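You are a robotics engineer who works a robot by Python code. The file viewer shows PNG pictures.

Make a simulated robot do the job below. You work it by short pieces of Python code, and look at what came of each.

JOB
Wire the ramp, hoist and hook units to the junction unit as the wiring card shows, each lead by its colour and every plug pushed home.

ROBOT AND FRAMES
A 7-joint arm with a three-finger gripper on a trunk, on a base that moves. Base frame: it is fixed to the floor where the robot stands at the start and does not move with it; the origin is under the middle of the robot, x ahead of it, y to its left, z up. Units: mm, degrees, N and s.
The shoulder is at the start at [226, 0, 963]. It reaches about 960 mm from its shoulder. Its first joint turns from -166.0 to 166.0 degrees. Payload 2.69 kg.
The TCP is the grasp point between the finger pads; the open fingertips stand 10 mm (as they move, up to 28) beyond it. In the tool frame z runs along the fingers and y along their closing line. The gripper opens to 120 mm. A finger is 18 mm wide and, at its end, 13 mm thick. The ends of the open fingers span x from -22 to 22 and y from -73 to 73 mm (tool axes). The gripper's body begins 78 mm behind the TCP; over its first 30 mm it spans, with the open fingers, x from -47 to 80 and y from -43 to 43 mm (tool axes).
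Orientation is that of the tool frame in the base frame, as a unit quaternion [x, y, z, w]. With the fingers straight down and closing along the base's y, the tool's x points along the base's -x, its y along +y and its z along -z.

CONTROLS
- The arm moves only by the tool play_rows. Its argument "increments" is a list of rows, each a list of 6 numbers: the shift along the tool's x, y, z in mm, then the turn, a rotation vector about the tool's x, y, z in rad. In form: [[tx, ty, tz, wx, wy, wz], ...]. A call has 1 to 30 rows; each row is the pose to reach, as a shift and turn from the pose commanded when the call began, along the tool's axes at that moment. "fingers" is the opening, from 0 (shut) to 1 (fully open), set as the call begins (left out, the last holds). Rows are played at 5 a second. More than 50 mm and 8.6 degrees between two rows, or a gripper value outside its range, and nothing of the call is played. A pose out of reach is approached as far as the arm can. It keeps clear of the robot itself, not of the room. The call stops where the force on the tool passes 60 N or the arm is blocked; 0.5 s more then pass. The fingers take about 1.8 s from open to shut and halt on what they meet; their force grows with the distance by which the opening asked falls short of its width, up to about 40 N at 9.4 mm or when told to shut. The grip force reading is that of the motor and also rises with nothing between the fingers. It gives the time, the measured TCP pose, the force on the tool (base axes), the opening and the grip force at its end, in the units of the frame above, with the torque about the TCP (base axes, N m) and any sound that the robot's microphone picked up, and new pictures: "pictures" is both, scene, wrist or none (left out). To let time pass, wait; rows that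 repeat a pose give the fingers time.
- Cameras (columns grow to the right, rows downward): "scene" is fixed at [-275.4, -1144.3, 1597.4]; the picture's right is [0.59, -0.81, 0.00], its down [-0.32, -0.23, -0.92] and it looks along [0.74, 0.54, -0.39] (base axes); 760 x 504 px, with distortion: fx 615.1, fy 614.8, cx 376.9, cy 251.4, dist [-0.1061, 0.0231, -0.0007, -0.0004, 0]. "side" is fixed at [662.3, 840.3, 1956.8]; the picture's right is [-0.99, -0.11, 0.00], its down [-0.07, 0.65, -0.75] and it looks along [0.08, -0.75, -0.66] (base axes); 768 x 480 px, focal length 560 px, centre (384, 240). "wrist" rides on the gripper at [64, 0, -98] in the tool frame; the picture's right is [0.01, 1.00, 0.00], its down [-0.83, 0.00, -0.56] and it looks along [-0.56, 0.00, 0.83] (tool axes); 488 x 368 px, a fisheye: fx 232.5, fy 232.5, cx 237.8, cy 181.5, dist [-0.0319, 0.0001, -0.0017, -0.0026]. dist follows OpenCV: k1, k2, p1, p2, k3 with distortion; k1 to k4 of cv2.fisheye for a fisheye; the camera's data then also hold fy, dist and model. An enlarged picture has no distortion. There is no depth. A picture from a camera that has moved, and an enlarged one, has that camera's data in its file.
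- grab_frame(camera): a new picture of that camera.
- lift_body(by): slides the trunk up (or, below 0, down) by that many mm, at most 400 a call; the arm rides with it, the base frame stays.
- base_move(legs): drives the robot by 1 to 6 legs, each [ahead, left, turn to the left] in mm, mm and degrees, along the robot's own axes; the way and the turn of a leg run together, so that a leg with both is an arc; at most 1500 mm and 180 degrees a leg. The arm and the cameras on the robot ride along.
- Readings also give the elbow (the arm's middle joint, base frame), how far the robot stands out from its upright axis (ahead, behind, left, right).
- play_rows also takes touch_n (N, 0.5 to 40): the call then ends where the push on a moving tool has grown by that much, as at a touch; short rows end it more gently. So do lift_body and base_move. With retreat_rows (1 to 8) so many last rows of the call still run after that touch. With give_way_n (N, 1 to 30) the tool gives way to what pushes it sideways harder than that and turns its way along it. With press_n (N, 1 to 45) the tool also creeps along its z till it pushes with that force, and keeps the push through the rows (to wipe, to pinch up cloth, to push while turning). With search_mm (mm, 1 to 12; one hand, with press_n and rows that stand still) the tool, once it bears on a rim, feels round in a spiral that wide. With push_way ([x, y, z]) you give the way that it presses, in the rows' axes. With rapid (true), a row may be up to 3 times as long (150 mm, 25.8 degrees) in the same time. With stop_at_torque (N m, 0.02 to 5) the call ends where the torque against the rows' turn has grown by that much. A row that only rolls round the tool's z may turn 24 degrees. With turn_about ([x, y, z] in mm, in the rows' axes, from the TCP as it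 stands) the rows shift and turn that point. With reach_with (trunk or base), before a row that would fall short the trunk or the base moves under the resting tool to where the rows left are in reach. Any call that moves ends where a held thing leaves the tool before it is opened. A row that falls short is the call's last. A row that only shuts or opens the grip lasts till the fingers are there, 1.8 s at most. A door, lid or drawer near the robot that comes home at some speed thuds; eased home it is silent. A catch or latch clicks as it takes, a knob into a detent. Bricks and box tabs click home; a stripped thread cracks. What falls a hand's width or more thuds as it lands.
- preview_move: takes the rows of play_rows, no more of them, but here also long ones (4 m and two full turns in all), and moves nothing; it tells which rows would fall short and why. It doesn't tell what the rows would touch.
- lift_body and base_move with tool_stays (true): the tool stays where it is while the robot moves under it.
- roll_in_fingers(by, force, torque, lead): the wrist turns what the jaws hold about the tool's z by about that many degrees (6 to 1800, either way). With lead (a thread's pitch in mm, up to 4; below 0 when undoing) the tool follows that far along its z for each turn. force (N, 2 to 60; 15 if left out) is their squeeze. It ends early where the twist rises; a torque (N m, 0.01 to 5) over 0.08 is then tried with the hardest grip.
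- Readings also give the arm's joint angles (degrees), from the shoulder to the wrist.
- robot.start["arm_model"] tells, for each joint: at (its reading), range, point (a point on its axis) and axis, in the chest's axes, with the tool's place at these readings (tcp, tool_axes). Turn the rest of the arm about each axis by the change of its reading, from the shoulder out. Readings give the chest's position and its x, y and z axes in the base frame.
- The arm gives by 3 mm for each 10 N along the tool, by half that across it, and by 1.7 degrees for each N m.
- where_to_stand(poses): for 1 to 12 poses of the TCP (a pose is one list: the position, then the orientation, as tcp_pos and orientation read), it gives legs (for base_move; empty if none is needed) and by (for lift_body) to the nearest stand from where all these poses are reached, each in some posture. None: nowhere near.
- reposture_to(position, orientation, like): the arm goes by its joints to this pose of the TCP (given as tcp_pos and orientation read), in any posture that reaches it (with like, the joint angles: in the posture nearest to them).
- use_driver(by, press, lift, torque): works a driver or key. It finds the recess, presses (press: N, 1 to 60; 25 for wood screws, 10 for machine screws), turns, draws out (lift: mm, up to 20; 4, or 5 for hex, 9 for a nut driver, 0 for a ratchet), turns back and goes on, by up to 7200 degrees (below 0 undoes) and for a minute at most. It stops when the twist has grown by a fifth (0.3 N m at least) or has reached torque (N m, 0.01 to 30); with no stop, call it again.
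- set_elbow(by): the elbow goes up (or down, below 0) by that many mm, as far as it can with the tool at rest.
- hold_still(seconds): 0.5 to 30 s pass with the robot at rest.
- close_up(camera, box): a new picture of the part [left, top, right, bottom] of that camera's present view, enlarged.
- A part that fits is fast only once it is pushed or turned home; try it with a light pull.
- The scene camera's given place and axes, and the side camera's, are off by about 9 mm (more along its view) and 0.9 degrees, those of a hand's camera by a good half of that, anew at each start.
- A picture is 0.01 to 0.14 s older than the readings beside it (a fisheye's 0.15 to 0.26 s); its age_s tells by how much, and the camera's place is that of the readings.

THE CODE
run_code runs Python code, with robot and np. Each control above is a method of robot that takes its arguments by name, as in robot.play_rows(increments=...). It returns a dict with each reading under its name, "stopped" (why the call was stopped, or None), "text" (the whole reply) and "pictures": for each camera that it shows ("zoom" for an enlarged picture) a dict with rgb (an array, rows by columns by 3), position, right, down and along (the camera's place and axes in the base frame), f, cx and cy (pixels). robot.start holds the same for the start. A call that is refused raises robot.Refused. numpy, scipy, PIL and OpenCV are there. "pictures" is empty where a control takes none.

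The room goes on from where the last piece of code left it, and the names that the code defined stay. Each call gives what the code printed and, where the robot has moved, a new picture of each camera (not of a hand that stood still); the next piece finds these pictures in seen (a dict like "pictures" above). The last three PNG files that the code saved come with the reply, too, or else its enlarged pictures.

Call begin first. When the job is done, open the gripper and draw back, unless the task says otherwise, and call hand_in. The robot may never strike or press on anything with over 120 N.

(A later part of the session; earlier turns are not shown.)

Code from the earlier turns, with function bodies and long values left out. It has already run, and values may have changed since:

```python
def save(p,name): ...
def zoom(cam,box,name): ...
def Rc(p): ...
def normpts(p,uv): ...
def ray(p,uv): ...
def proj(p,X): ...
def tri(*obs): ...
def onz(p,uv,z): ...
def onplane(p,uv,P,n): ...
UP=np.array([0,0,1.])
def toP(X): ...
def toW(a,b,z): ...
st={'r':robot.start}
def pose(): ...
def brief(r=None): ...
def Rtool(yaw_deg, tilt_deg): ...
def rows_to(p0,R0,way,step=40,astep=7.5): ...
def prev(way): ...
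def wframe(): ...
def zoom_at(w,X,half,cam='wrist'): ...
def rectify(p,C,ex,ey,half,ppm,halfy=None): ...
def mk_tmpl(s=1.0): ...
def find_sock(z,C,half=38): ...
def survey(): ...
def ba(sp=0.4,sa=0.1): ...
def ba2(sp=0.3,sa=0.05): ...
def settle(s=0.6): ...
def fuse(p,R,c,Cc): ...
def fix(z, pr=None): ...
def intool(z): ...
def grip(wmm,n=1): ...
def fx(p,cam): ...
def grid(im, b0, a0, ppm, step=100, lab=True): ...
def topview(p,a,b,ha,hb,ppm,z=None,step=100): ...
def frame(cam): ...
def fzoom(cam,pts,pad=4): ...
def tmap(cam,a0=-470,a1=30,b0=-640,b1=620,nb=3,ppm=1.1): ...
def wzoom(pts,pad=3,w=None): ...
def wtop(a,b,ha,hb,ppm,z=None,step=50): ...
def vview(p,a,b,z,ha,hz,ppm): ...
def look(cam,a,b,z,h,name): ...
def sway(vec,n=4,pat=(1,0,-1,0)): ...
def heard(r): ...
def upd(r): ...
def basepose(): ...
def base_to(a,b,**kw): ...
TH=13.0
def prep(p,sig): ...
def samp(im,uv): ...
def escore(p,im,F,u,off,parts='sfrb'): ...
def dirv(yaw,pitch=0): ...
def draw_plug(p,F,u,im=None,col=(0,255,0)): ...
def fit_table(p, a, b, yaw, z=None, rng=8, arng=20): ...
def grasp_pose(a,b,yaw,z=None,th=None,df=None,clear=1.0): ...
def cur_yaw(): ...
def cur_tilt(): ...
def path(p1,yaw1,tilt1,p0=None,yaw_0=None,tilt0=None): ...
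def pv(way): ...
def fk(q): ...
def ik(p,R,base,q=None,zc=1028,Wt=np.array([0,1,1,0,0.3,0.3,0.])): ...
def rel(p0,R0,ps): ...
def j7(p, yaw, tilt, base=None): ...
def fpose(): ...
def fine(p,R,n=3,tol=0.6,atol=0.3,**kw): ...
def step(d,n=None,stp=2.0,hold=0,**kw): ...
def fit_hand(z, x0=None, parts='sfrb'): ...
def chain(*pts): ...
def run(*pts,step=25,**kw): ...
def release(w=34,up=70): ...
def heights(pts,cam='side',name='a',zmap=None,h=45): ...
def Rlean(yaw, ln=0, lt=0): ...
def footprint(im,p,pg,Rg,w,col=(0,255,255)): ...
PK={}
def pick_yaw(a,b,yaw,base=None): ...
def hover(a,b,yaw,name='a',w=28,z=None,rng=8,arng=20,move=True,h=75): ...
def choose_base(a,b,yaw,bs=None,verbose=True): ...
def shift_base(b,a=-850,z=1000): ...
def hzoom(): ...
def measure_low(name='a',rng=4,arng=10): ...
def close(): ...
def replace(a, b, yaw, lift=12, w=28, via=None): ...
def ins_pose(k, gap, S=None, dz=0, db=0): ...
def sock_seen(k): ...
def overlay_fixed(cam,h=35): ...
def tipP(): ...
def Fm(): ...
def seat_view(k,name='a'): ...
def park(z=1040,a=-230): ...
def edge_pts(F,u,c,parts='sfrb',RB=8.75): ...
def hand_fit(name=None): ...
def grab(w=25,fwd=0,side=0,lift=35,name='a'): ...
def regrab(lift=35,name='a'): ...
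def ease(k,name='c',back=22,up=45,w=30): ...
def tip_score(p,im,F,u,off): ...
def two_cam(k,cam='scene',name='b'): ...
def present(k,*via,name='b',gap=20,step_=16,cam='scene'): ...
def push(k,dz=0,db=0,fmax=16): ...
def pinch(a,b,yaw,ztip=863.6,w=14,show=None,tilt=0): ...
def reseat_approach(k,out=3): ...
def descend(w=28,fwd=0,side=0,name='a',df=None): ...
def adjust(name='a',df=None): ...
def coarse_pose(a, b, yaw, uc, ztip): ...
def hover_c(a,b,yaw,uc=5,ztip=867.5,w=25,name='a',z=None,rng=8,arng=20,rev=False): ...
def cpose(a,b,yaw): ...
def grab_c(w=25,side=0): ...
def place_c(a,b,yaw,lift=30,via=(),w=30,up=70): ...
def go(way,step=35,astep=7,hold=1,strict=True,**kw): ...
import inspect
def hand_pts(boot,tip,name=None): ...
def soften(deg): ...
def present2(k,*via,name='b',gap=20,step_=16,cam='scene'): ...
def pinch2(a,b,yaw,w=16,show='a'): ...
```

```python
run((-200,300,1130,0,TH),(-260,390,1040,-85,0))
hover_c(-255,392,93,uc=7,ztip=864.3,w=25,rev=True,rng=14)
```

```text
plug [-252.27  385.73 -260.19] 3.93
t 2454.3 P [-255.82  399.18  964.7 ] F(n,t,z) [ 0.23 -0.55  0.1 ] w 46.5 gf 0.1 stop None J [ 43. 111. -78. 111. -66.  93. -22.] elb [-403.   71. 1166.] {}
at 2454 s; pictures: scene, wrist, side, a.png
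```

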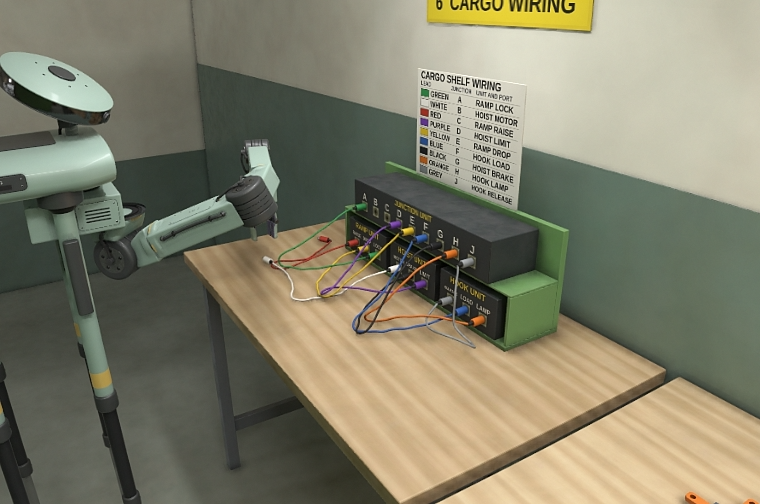

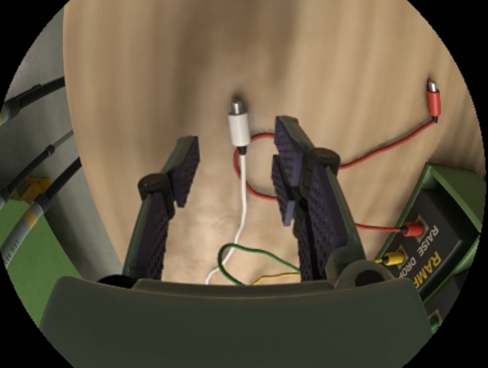

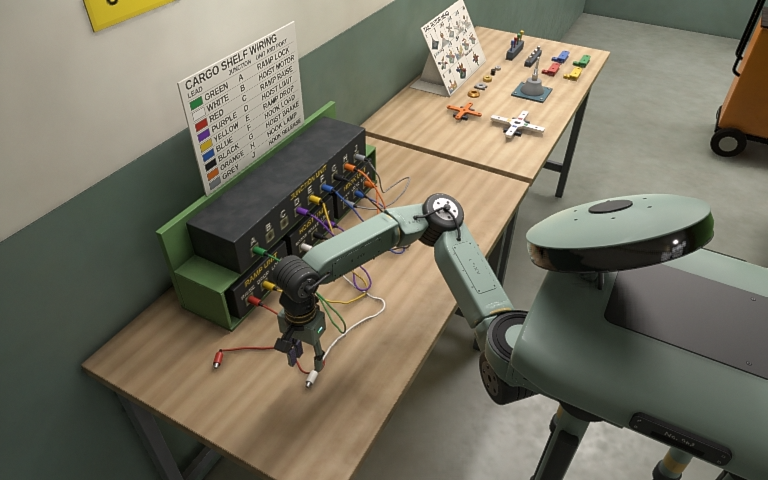

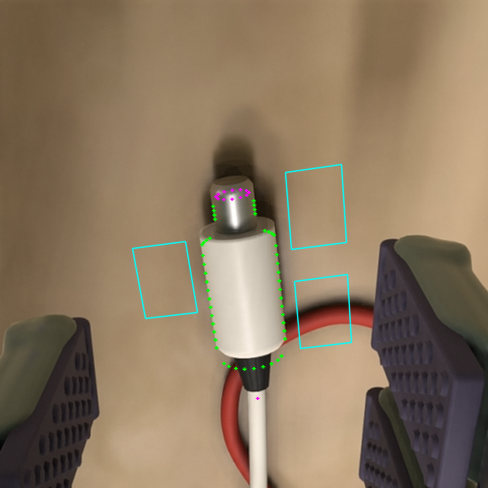

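```python
hover_c(-252.5,389,99,uc=7,ztip=868,w=25,rev=True,rng=4,z=873)
look('side',-250,385,872,35,'b')
```

```text
plug [-252.7   389.77 -260.17] 4.04
t 2456.2 P [-254.44  396.4   969.6 ] F(n,t,z) [ 0.17 -0.15  1.2 ] w 46.5 gf 0.0 stop None J [ 42. 110. -77. 110. -66.  95. -28.] elb [-400.   69. 1164.] {}
at 2456 s; pictures: scene, wrist, side, a.png, b.png
```

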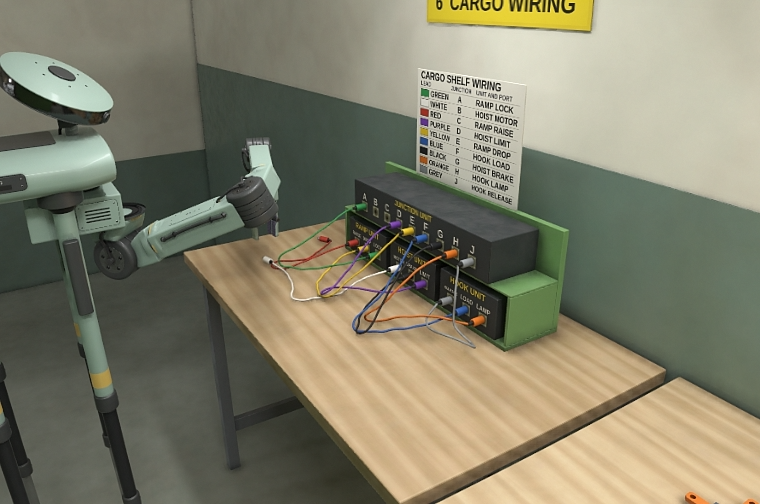

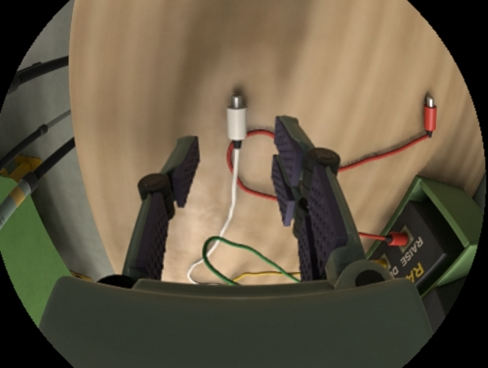

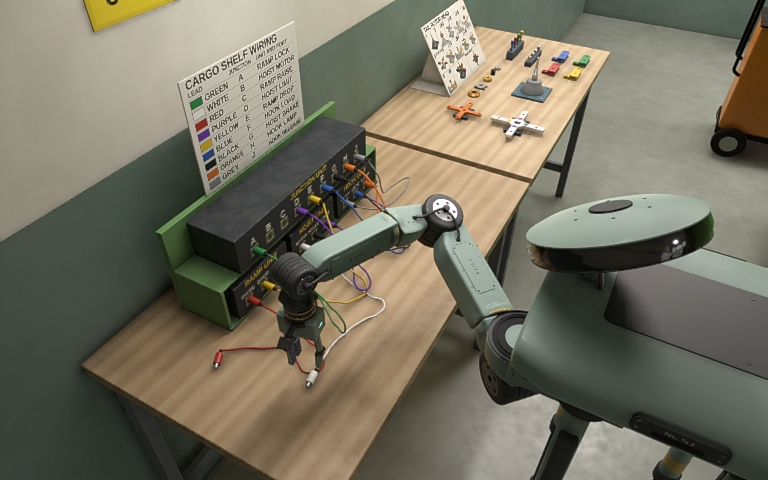

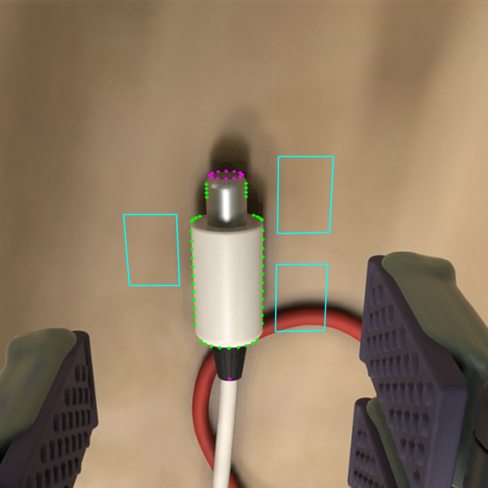

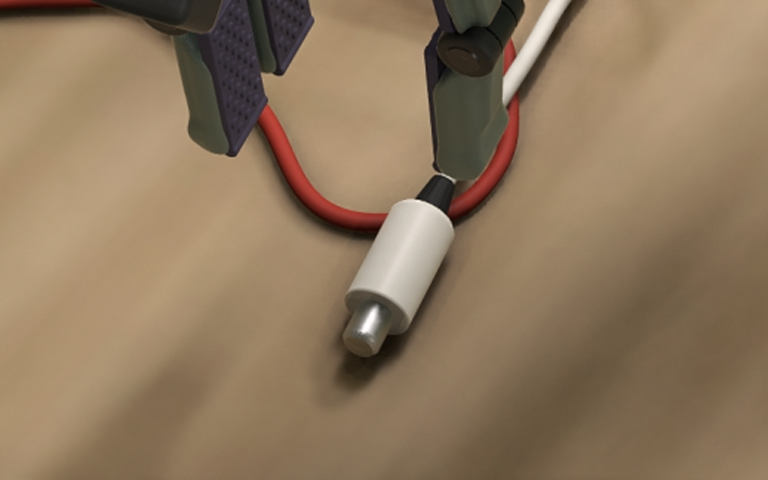

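```python
PK['ztip']=867.6
grab_c(25)
PK['ztip']=865.5
place_c(-335,335,-328,lift=14)
run((-340,325,990,-60,5),(-345,325,985,32,TH))
hover(-335,335,32,w=25,rng=18,arng=45)
```

```text
closed 18.2 39.4
plug [-335.02  368.19   43.2 ] 1.99
t 2482.4 P [-349.    325.56  969.8 ] F(n,t,z) [1.19 1.04 0.  ] w 46.0 gf 0.0 stop None J [  63.   95.  -59.  138.  -72.   97. -133.] elb [-481.  -32. 1085.] {}
at 2482 s; pictures: scene, wrist, side, a.png
```

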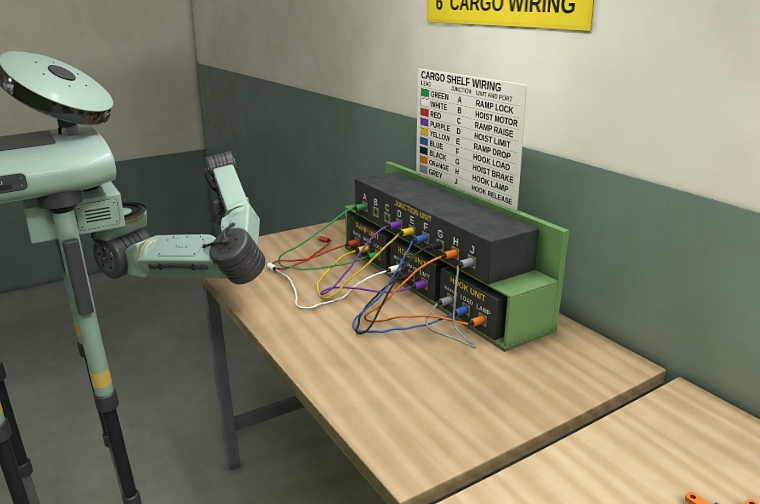

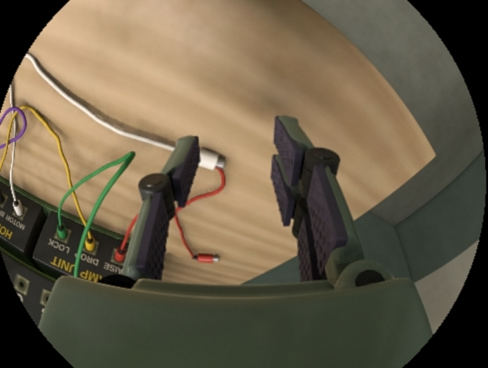

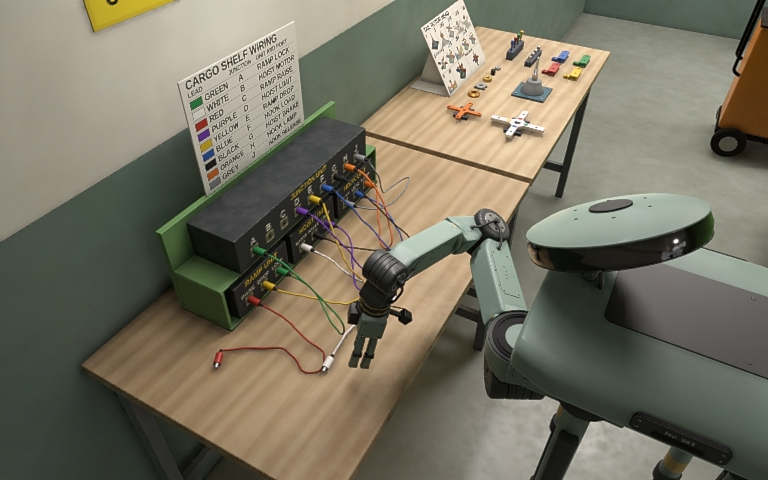

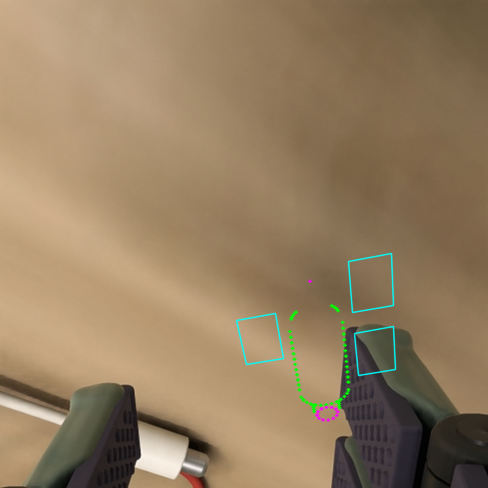

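```python
run((-330,335,1010,-60,5),(-290,335,1010,-170,0),(-265,335,1000,-260,0))
hover_c(-263,337,102,uc=3,ztip=867.4,w=25,rng=16,arng=25)
```

```text
plug [-263.48  335.29 -263.33] 4.81
t 2495.4 P [-264.03  339.23  967.4 ] F(n,t,z) [-0.71  0.14 -0.5 ] w 46.0 gf 0.2 stop None J [ 53. 111. -76. 115. -65.  93. 144.] elb [-440.   26. 1169.] {}
at 2495 s; pictures: scene, wrist, side, a.png
```

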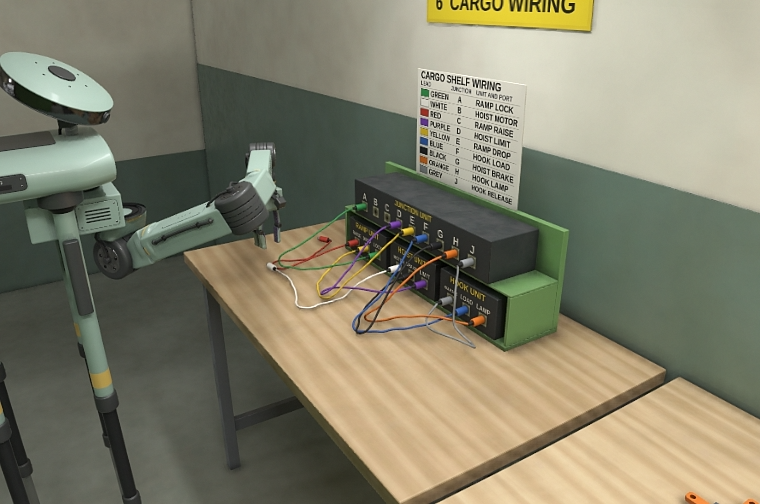

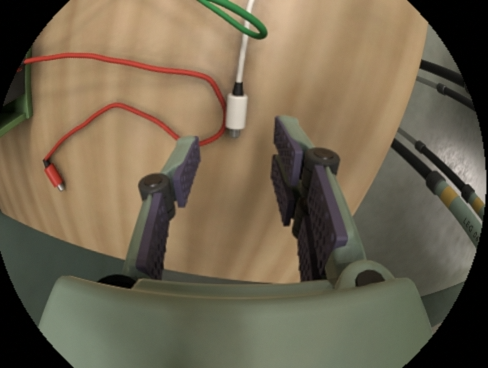

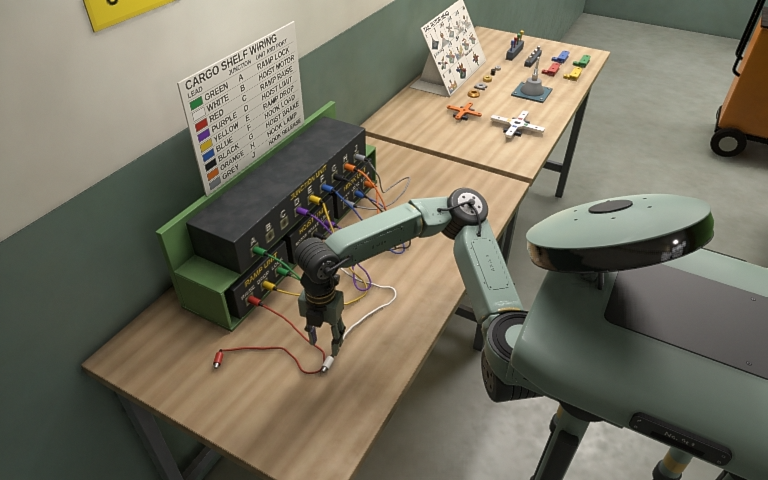

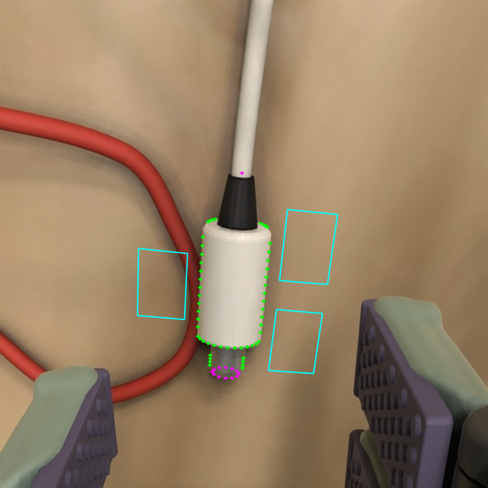

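```python
PK['ztip']=868.3
pg,Rg=cpose(*PK['x']); grip(25)
go((pg+UP*22,Rg),step=15,touch_n=4); settle(0.5); fine(pg+UP*22,Rg,tol=1.0,n=2)
r=step(pg-fpose()[0],stp=2.5,touch_n=3); print(toP(r['tcp_pos']),toP(pg),r['stopped']); settle(0.5)
r=step(Rg[:,1]*27,stp=3,touch_n=3); print(toP(r['tcp_pos']),r['stopped']); settle(0.6)
zoom('wrist',[150,60,330,240],'a')
```

```text
[-262.61  339.72  894.9 ] [-263.83  338.27  894.8 ] None
[-290.34  336.09  896.2 ] None
at 2507 s; pictures: scene, wrist, side, a.png
```

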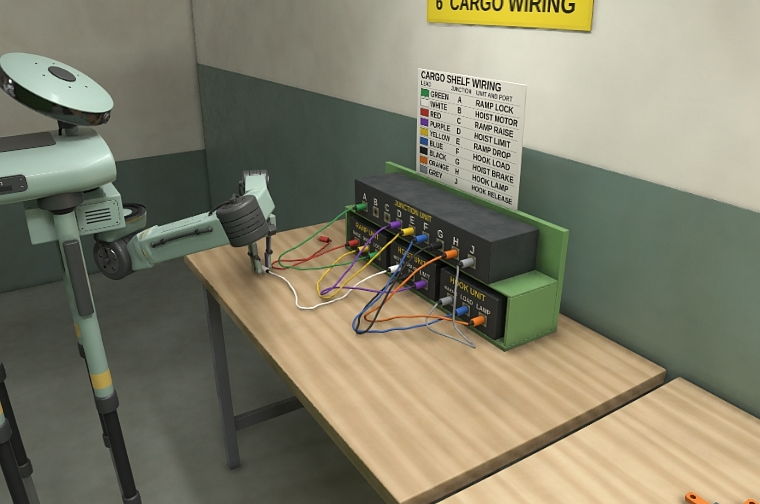

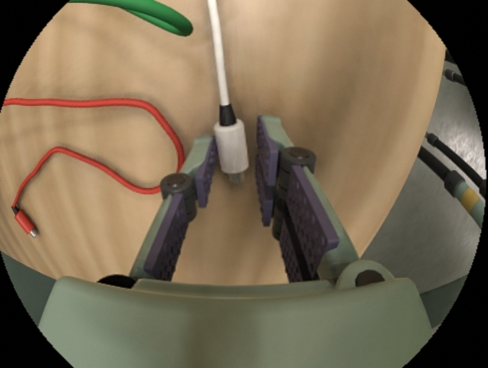

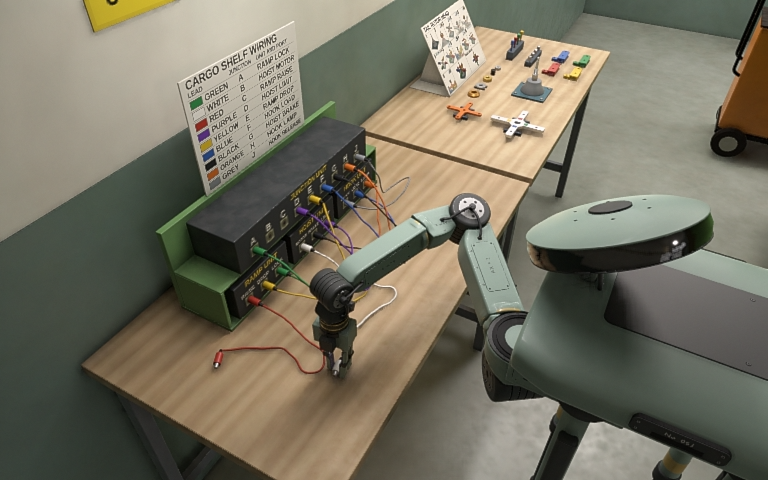

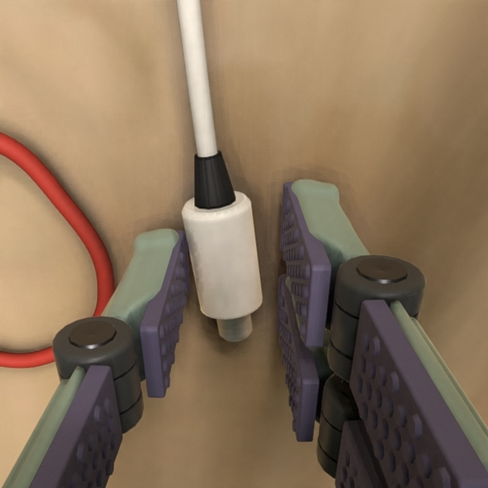

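```python
step(Rg[:,1]*8,stp=3,touch_n=3); r=step(UP*(890.8-pose()[0][2]),stp=1.5,touch_n=3); settle(0.5); close()
assert 15.5<st['r']['grip_width']<19.5
PK['ztip']=864.3
p0=pose()[0]
run((p0+UP*22,cur_yaw(),0),(-355,295,920,-235,0),(-390,180,925,-185,0),(-390,30,925,-140,0),(-380,-120,918,-115,0),(-376,-220,910,-110,0),step=12,touch_n=5); settle(0.7); brief()
look('side',-270,-10,900,220,'b')
```

```text
closed 17.9 39.6
t 2536.9 P [-376.26 -220.67  909.8 ] F(n,t,z) [-0.14  0.59 -0.7 ] w 17.9 gf 40.4 stop None J [101.  98. -82.  84. -83.  99. -86.] elb [-706.  -83. 1084.] {}
at 2537 s; pictures: scene, wrist, side, b.png
```

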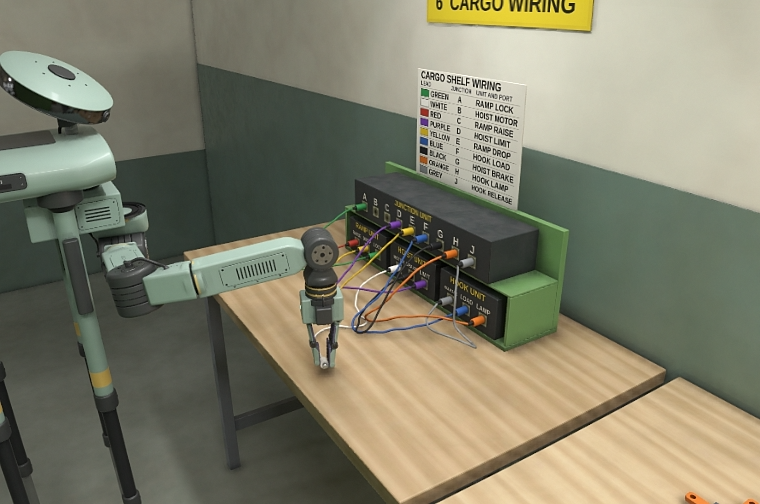

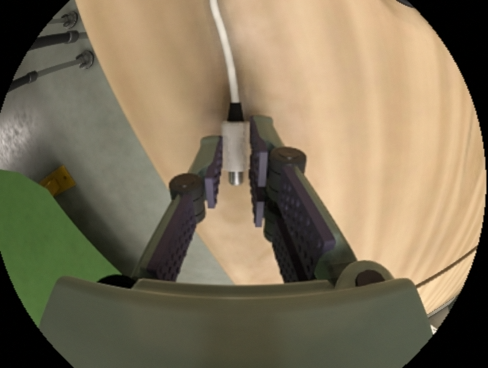

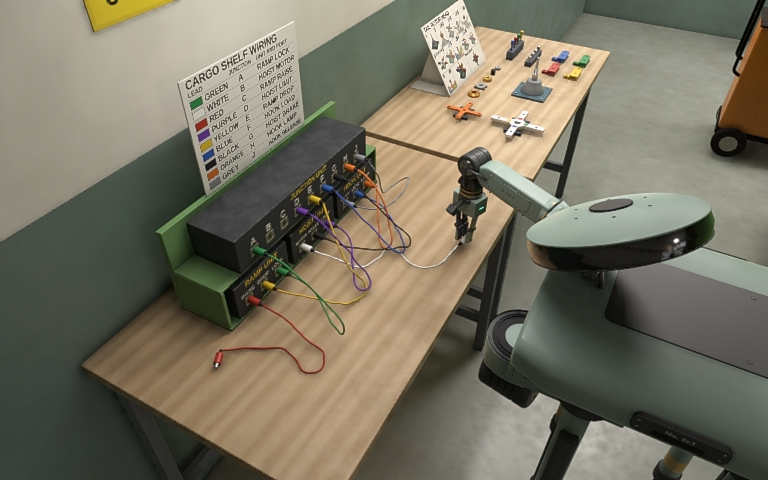

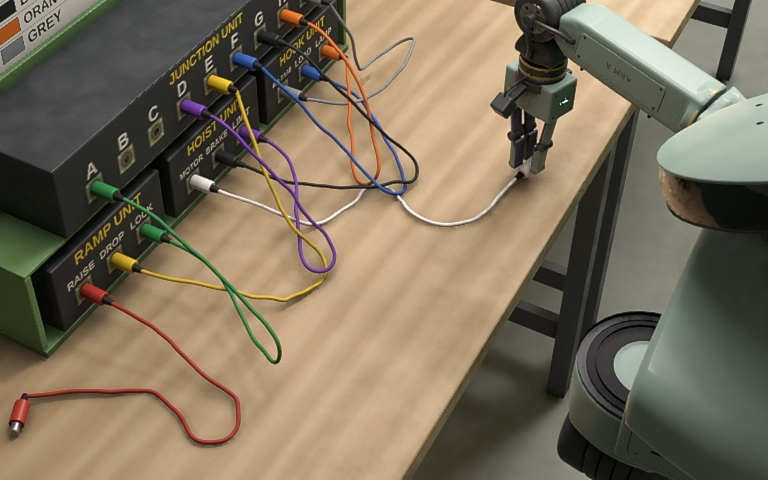

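```python
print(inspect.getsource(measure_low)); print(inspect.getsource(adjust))
run((-376,-232,900,-102,0),step=6,touch_n=4); settle(0.5)
r=step(UP*(890.8-pose()[0][2]),stp=1.5,touch_n=3); settle(0.5); grip(24); settle(1.0)
zoom('wrist',[150,60,330,240],'a'); brief()
```

```text
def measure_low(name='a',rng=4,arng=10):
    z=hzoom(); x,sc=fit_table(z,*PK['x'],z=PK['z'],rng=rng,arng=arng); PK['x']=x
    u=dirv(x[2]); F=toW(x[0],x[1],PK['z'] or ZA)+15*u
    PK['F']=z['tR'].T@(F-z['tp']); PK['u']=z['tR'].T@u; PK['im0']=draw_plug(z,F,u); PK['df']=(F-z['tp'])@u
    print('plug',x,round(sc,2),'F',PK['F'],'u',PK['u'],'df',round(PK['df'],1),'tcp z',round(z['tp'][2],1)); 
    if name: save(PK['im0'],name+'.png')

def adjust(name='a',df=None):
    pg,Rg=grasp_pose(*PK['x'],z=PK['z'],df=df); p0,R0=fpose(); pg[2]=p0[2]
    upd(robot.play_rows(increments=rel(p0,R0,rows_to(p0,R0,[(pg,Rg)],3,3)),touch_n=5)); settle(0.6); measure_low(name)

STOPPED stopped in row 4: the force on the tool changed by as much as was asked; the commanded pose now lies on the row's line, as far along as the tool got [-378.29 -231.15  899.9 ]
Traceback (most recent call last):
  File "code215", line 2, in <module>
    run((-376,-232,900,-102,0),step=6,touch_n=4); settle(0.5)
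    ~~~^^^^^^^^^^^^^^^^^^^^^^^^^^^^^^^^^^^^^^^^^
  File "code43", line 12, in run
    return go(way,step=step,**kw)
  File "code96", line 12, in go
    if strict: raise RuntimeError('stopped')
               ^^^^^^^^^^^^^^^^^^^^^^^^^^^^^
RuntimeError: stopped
at 2538 s; pictures: scene, wrist, side
```

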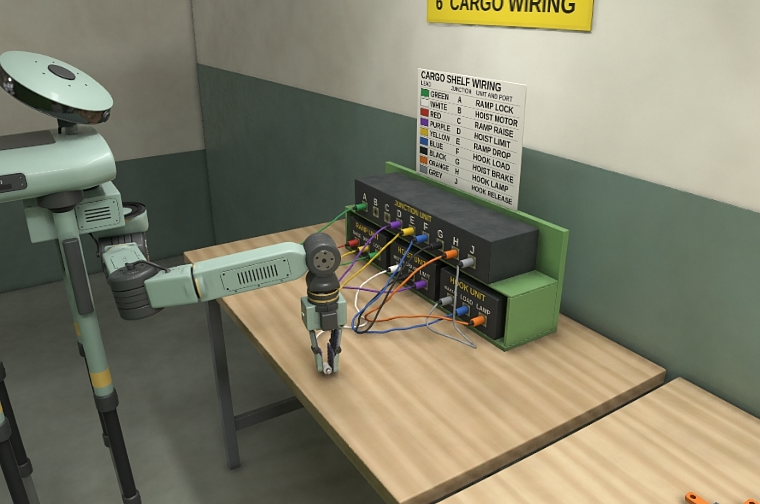

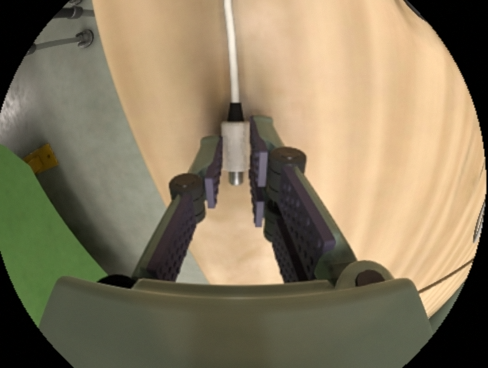

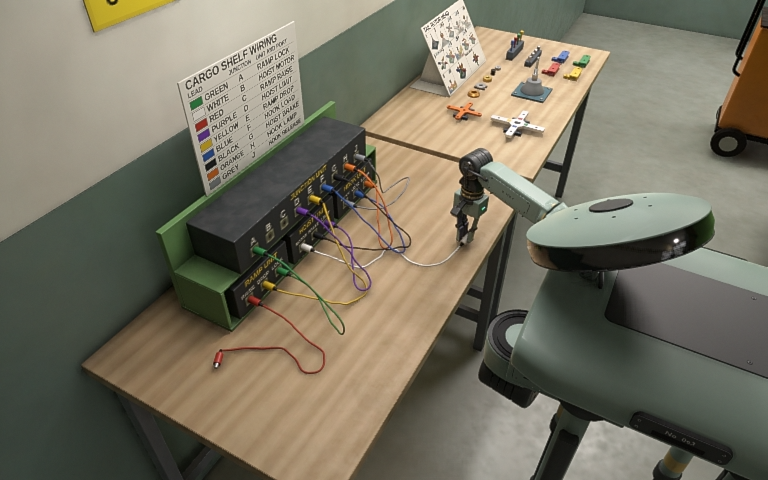

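```python
settle(1.0); brief(); look('scene',-378,-228,880,35,'a'); seat_view('motor','b')
```

```text
t 2539.3 P [-378.19 -231.12  899.9 ] F(n,t,z) [ 0.58 -0.09  1.  ] w 17.9 gf 39.7 stop None J [101.  97. -83.  82. -84.  98. -96.] elb [-705.  -86. 1078.] {}
at 2539 s; pictures: scene, wrist, side, a.png, b.png
```

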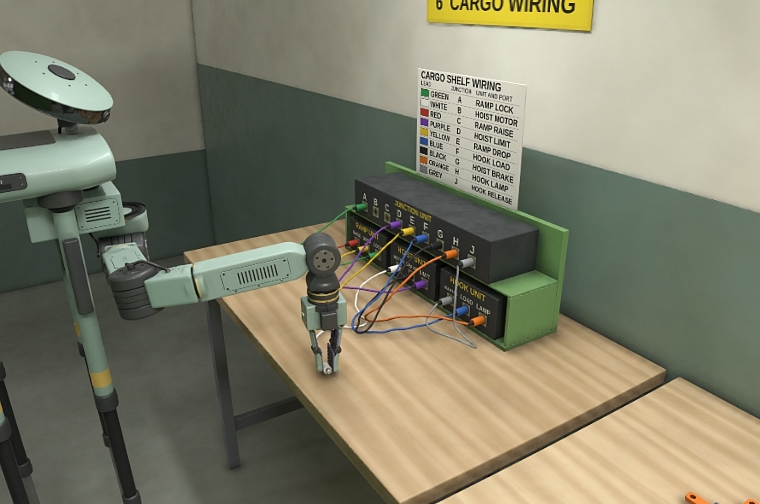

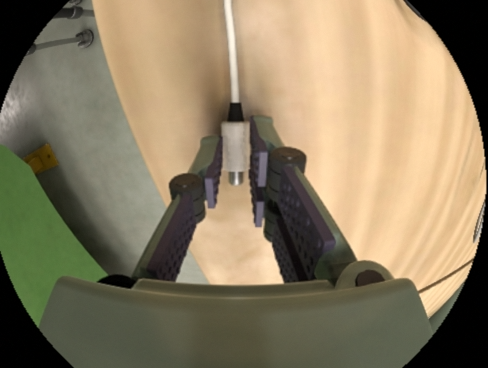

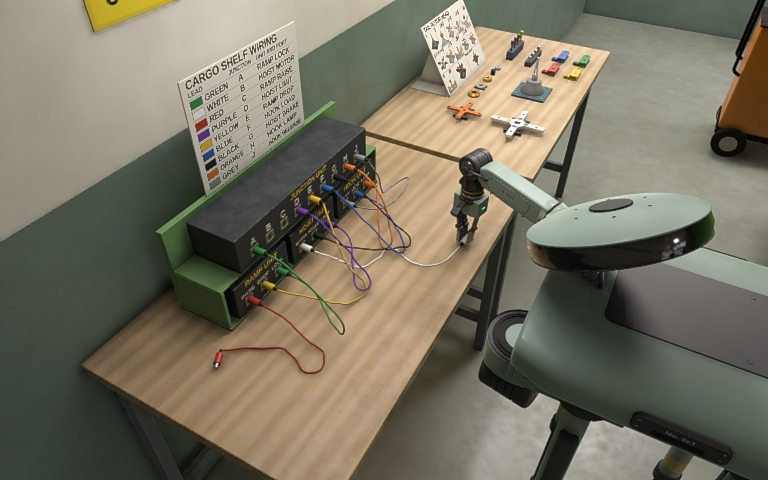

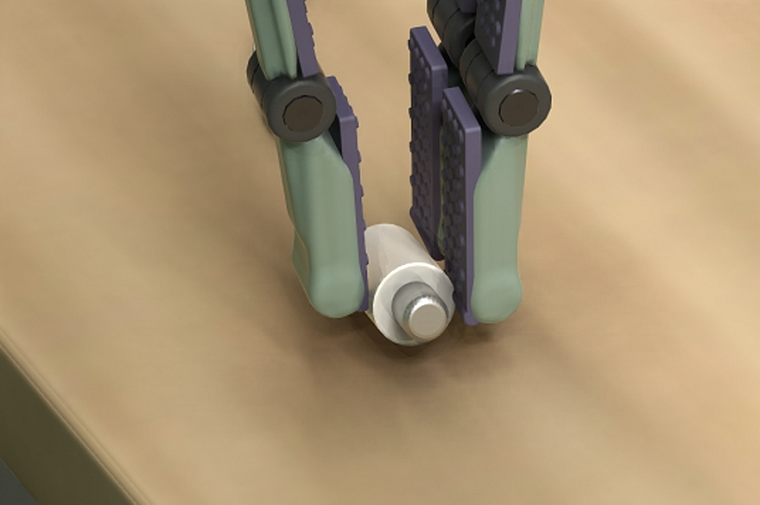

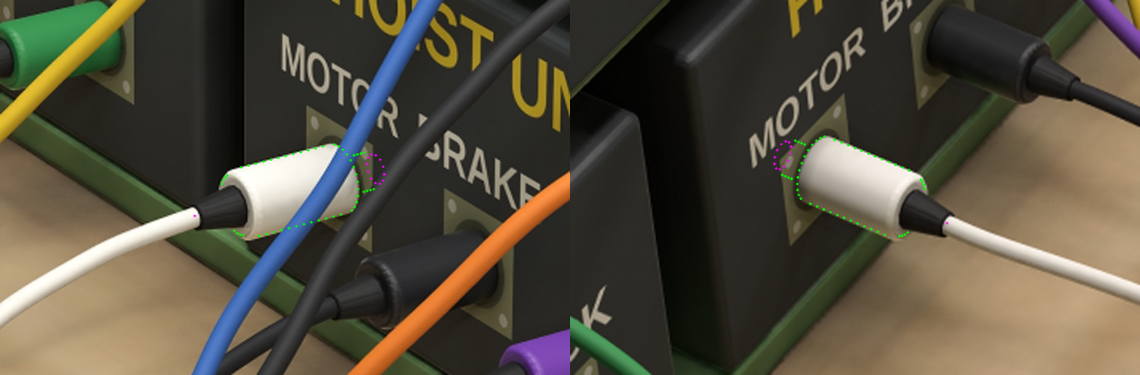

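```python
grip(24); settle(0.8)
r=step(UP*(893-pose()[0][2]),stp=1.5,touch_n=3); settle(0.6)
p=toP(pose()[0]); PK['x']=np.array([p[0],p[1]+3,-102.]); PK['z']=None
measure_low('a',rng=8,arng=15)
```

```text
plug [-379.79 -228.38  -95.41] 4.39 F [-13.76  -0.19  27.73] u [-0.99  0.12 -0.  ] df 13.5 tcp z 898.8
at 2543 s; pictures: scene, wrist, side, a.png
```

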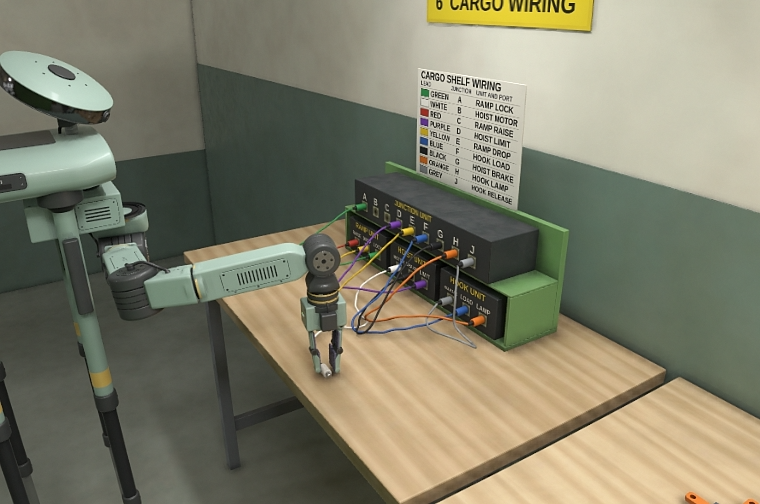

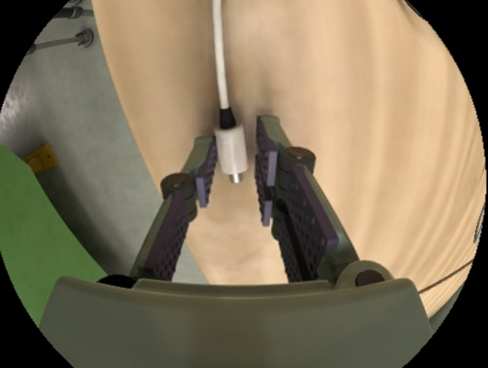

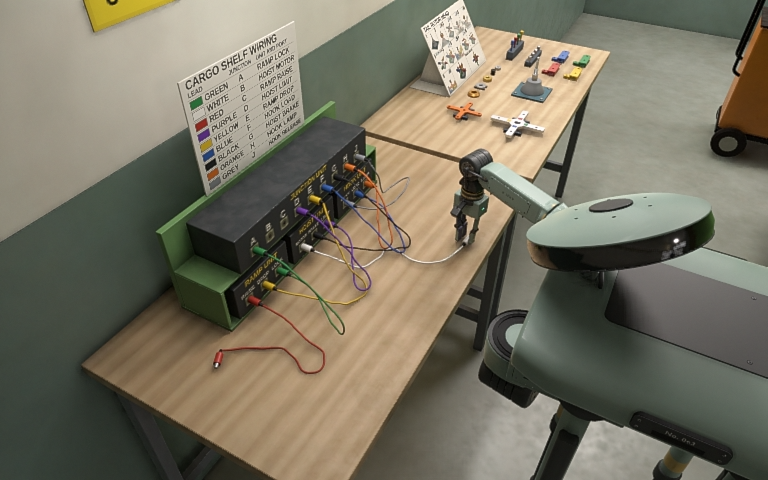

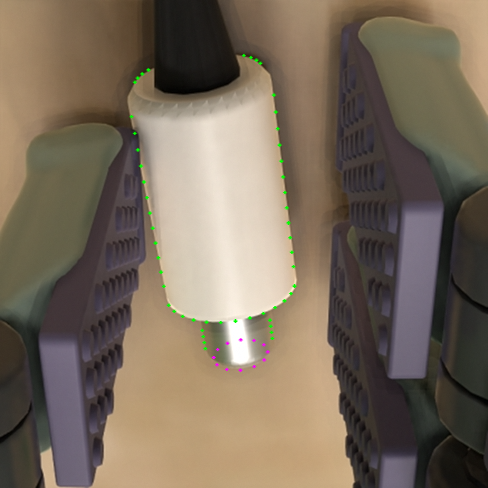

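```python
p0,R0=pose()
ps=[(p0-R0[:,1]*3.5-UP*1.5,R0),(p0-R0[:,1]*5-UP*5,R0),(p0-R0[:,1]*5-UP*7,R0),(p0-R0[:,1]*5-UP*7,R0)]
r=upd(robot.play_rows(increments=rel(p0,R0,ps),touch_n=8)); print(r['stopped']); settle(0.6); brief()
measure_low('a',rng=6,arng=12)
```

```text
None
t 2544.3 P [-381.04 -227.64  892.6 ] F(n,t,z) [-0.52  0.22  0.4 ] w 24.4 gf 0.1 stop None J [102.  96. -83.  83. -84.  98. -95.] elb [-709.  -89. 1078.] {}
plug [-379.69 -228.58  -95.51] 4.45 F [-15.29   3.97  22.07] u [-0.99  0.12 -0.  ] df 15.6 tcp z 893.1
at 2544 s; pictures: scene, wrist, side, a.png
```

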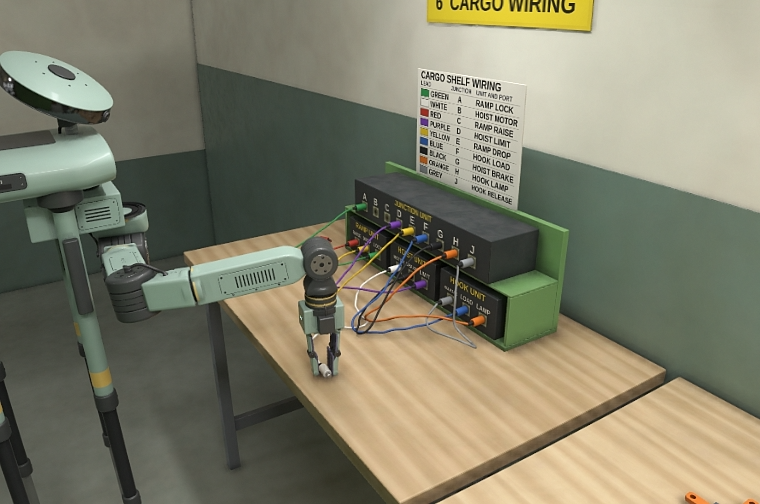

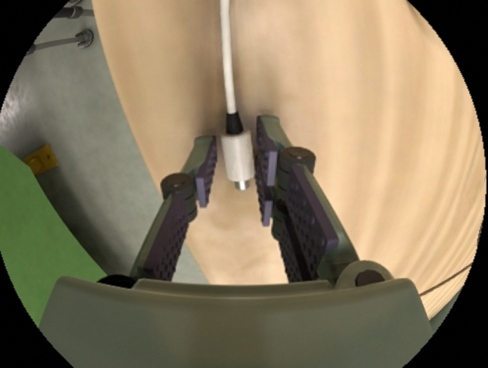

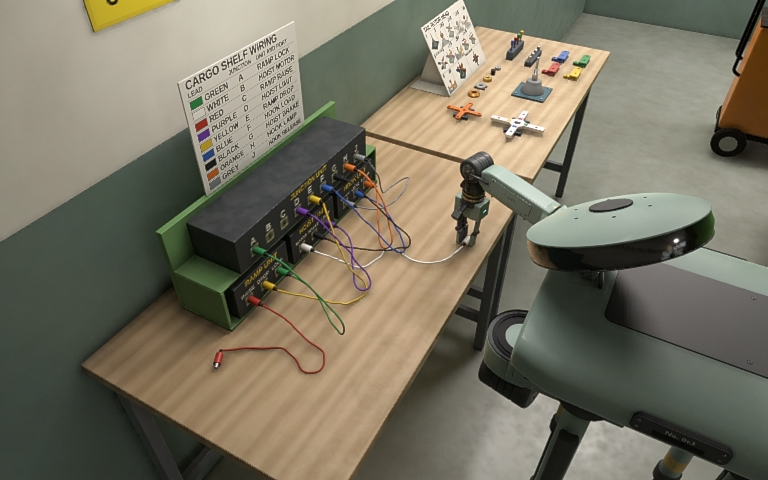

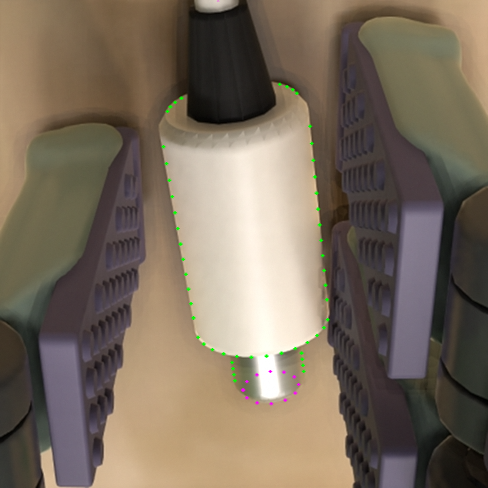

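```python
step(pose()[1][:,1]*2.5); grip(30); step(UP*60,stp=10); settle(0.5)
hover(-380,-228.5,-95.5,w=25,name='b')
grab(25,lift=50)
```

```text
plug [-380.23 -228.58  -95.29] 4.14
t 2550.0 P [-378.55 -215.67  967.6 ] F(n,t,z) [-0.42  0.48  0.1 ] w 46.4 gf 0.1 stop None J [104. 106. -81.  92. -87.  97. -95.] elb [-718.  -73. 1138.] {}
table felt -1.1 [-0.24  0.16  0.22]
plug [-379.79 -228.82  -95.03] 3.95 F [-24.73  -0.23  29.26] u [-0.97  0.    0.22] df 30.7 tcp z 893.2
closed 17.6 39.7
in hand [-0.23  0.44  0.4 ] 3.89 [-24.51   1.04  29.21]
at 2566 s; pictures: scene, wrist, side, b.png, a.png
```

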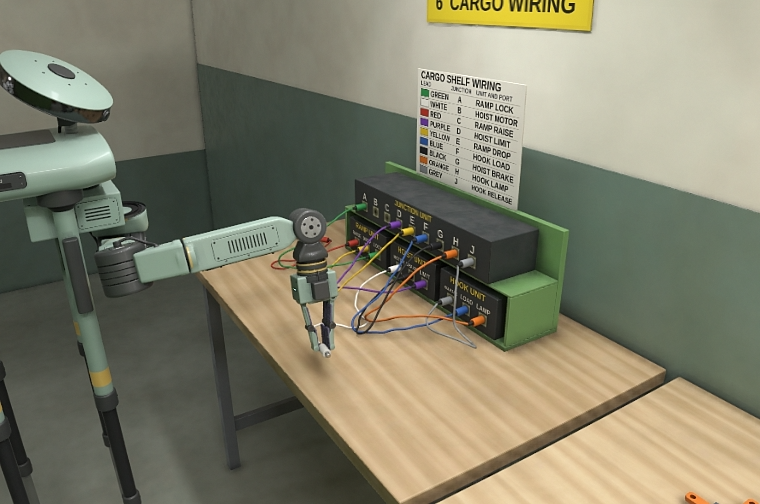

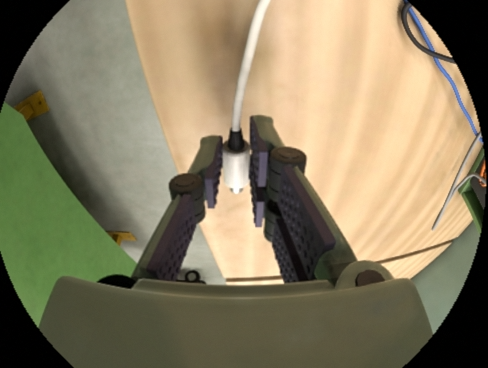

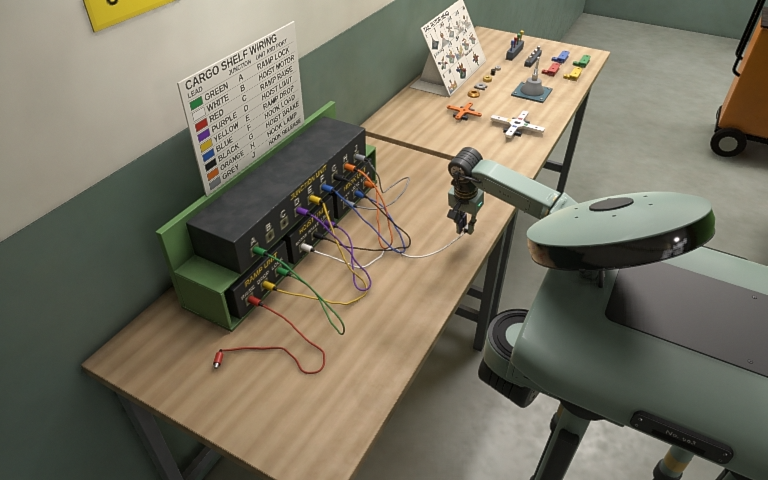

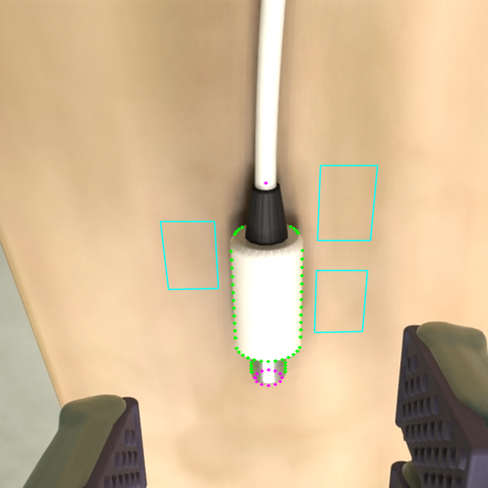

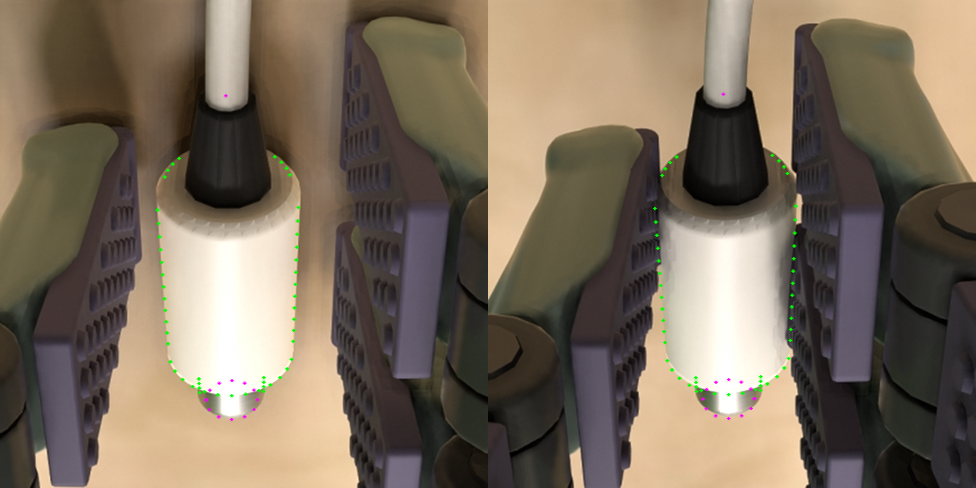

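```python
run((-400,-90,960,-85,TH),(-405,70,985,-60,TH),(-360,165,1040,-25,TH),step=14,touch_n=5); settle(0.7); brief()
look('side',-220,60,930,210,'b'); look('scene',-220,40,930,170,'a')
```

```text
t 2584.1 P [-359.61  163.57 1040.3 ] F(n,t,z) [ 0.17 -0.15  0.2 ] w 17.6 gf 39.8 stop None J [  91.  109.  -54.  131.  -64.   99. -107.] elb [-650.  -66. 1171.] {}
at 2584 s; pictures: scene, wrist, side, b.png, a.png
```

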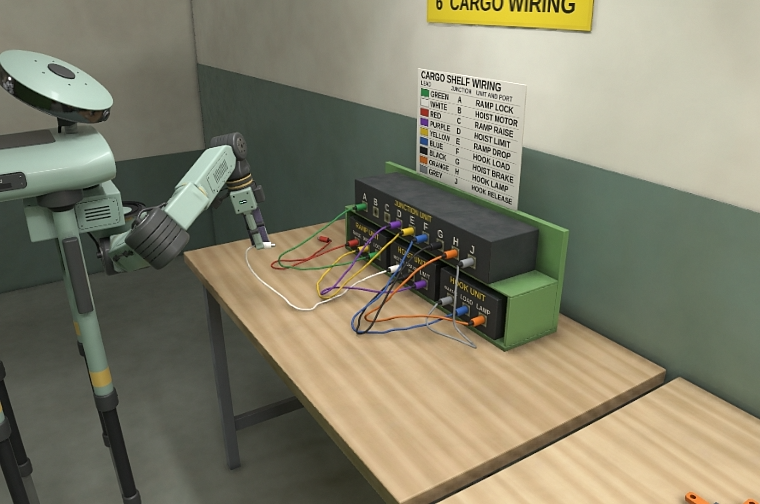

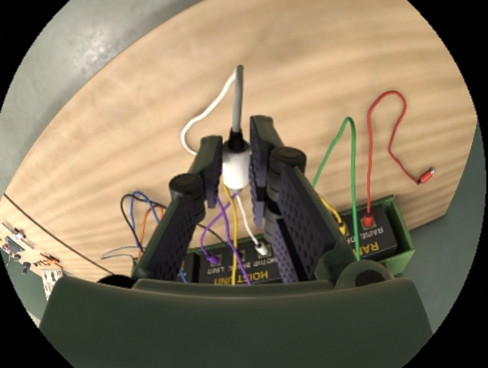

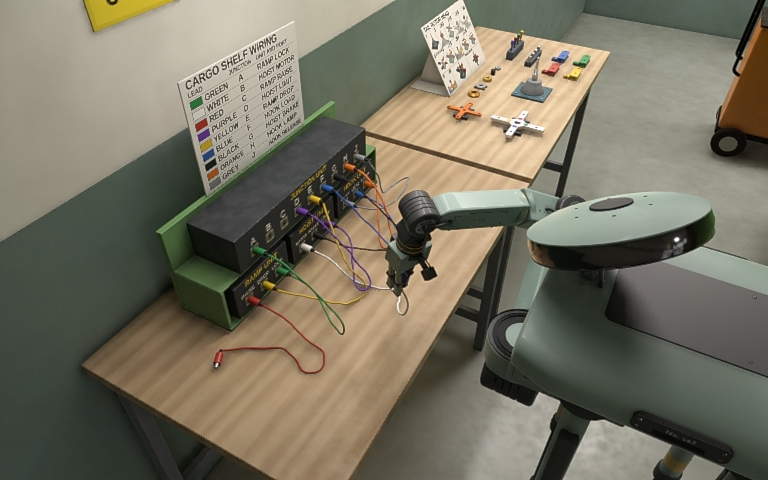

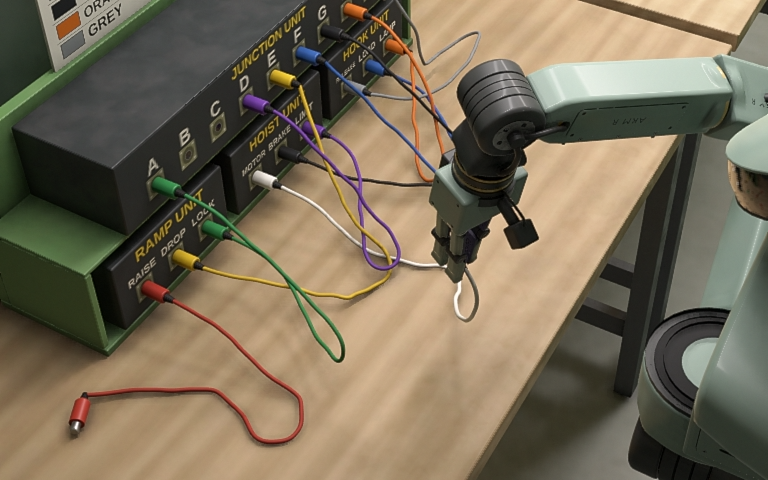

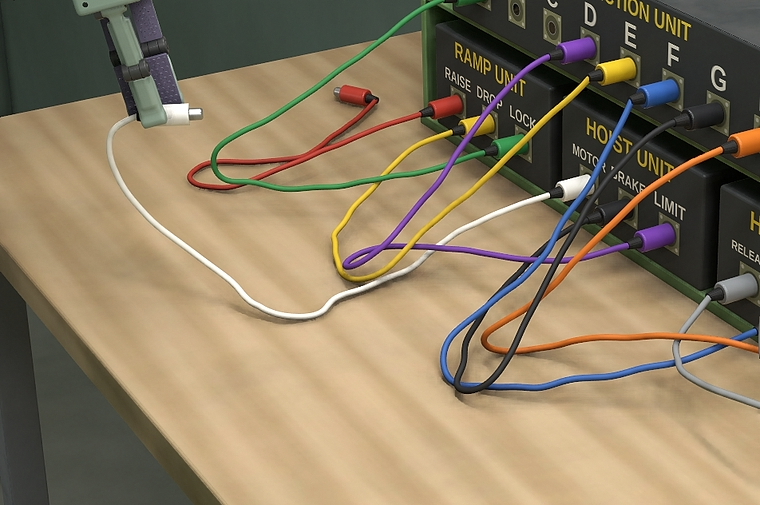

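```python
run((-230,178,1105,-5,TH),(-120,180,1097,0,TH),step=14,touch_n=5); settle(0.5); brief()
present('B')
look('scene',-170,120,950,170,'c')
```

```text
t 2595.3 P [-117.88  181.02 1095.3 ] F(n,t,z) [-0.32  0.52 -1.3 ] w 17.6 gf 40.2 stop None J [  57.  113.  -70.   84.  -76.  100. -146.] elb [-461.   13. 1187.] {}
in hand [-0.59  0.07  0.05] 5.06 [-24.16   0.67  29.13]
t 2600.4 P [ -61.14  180.25 1058.3 ] F(n,t,z) [-0.85 -0.03 -0.3 ] w 17.6 gf 39.3 stop None J [  49.  110.  -76.   74.  -80.   97. -152.] elb [-426.   41. 1167.] {}
socket ok True 0.91 t 2.4 score 4.85 2.07 true-read (a,b,z) [ 1.74 -0.5  -2.07]
at 2600 s; pictures: scene, wrist, side, b.png, c.png
```

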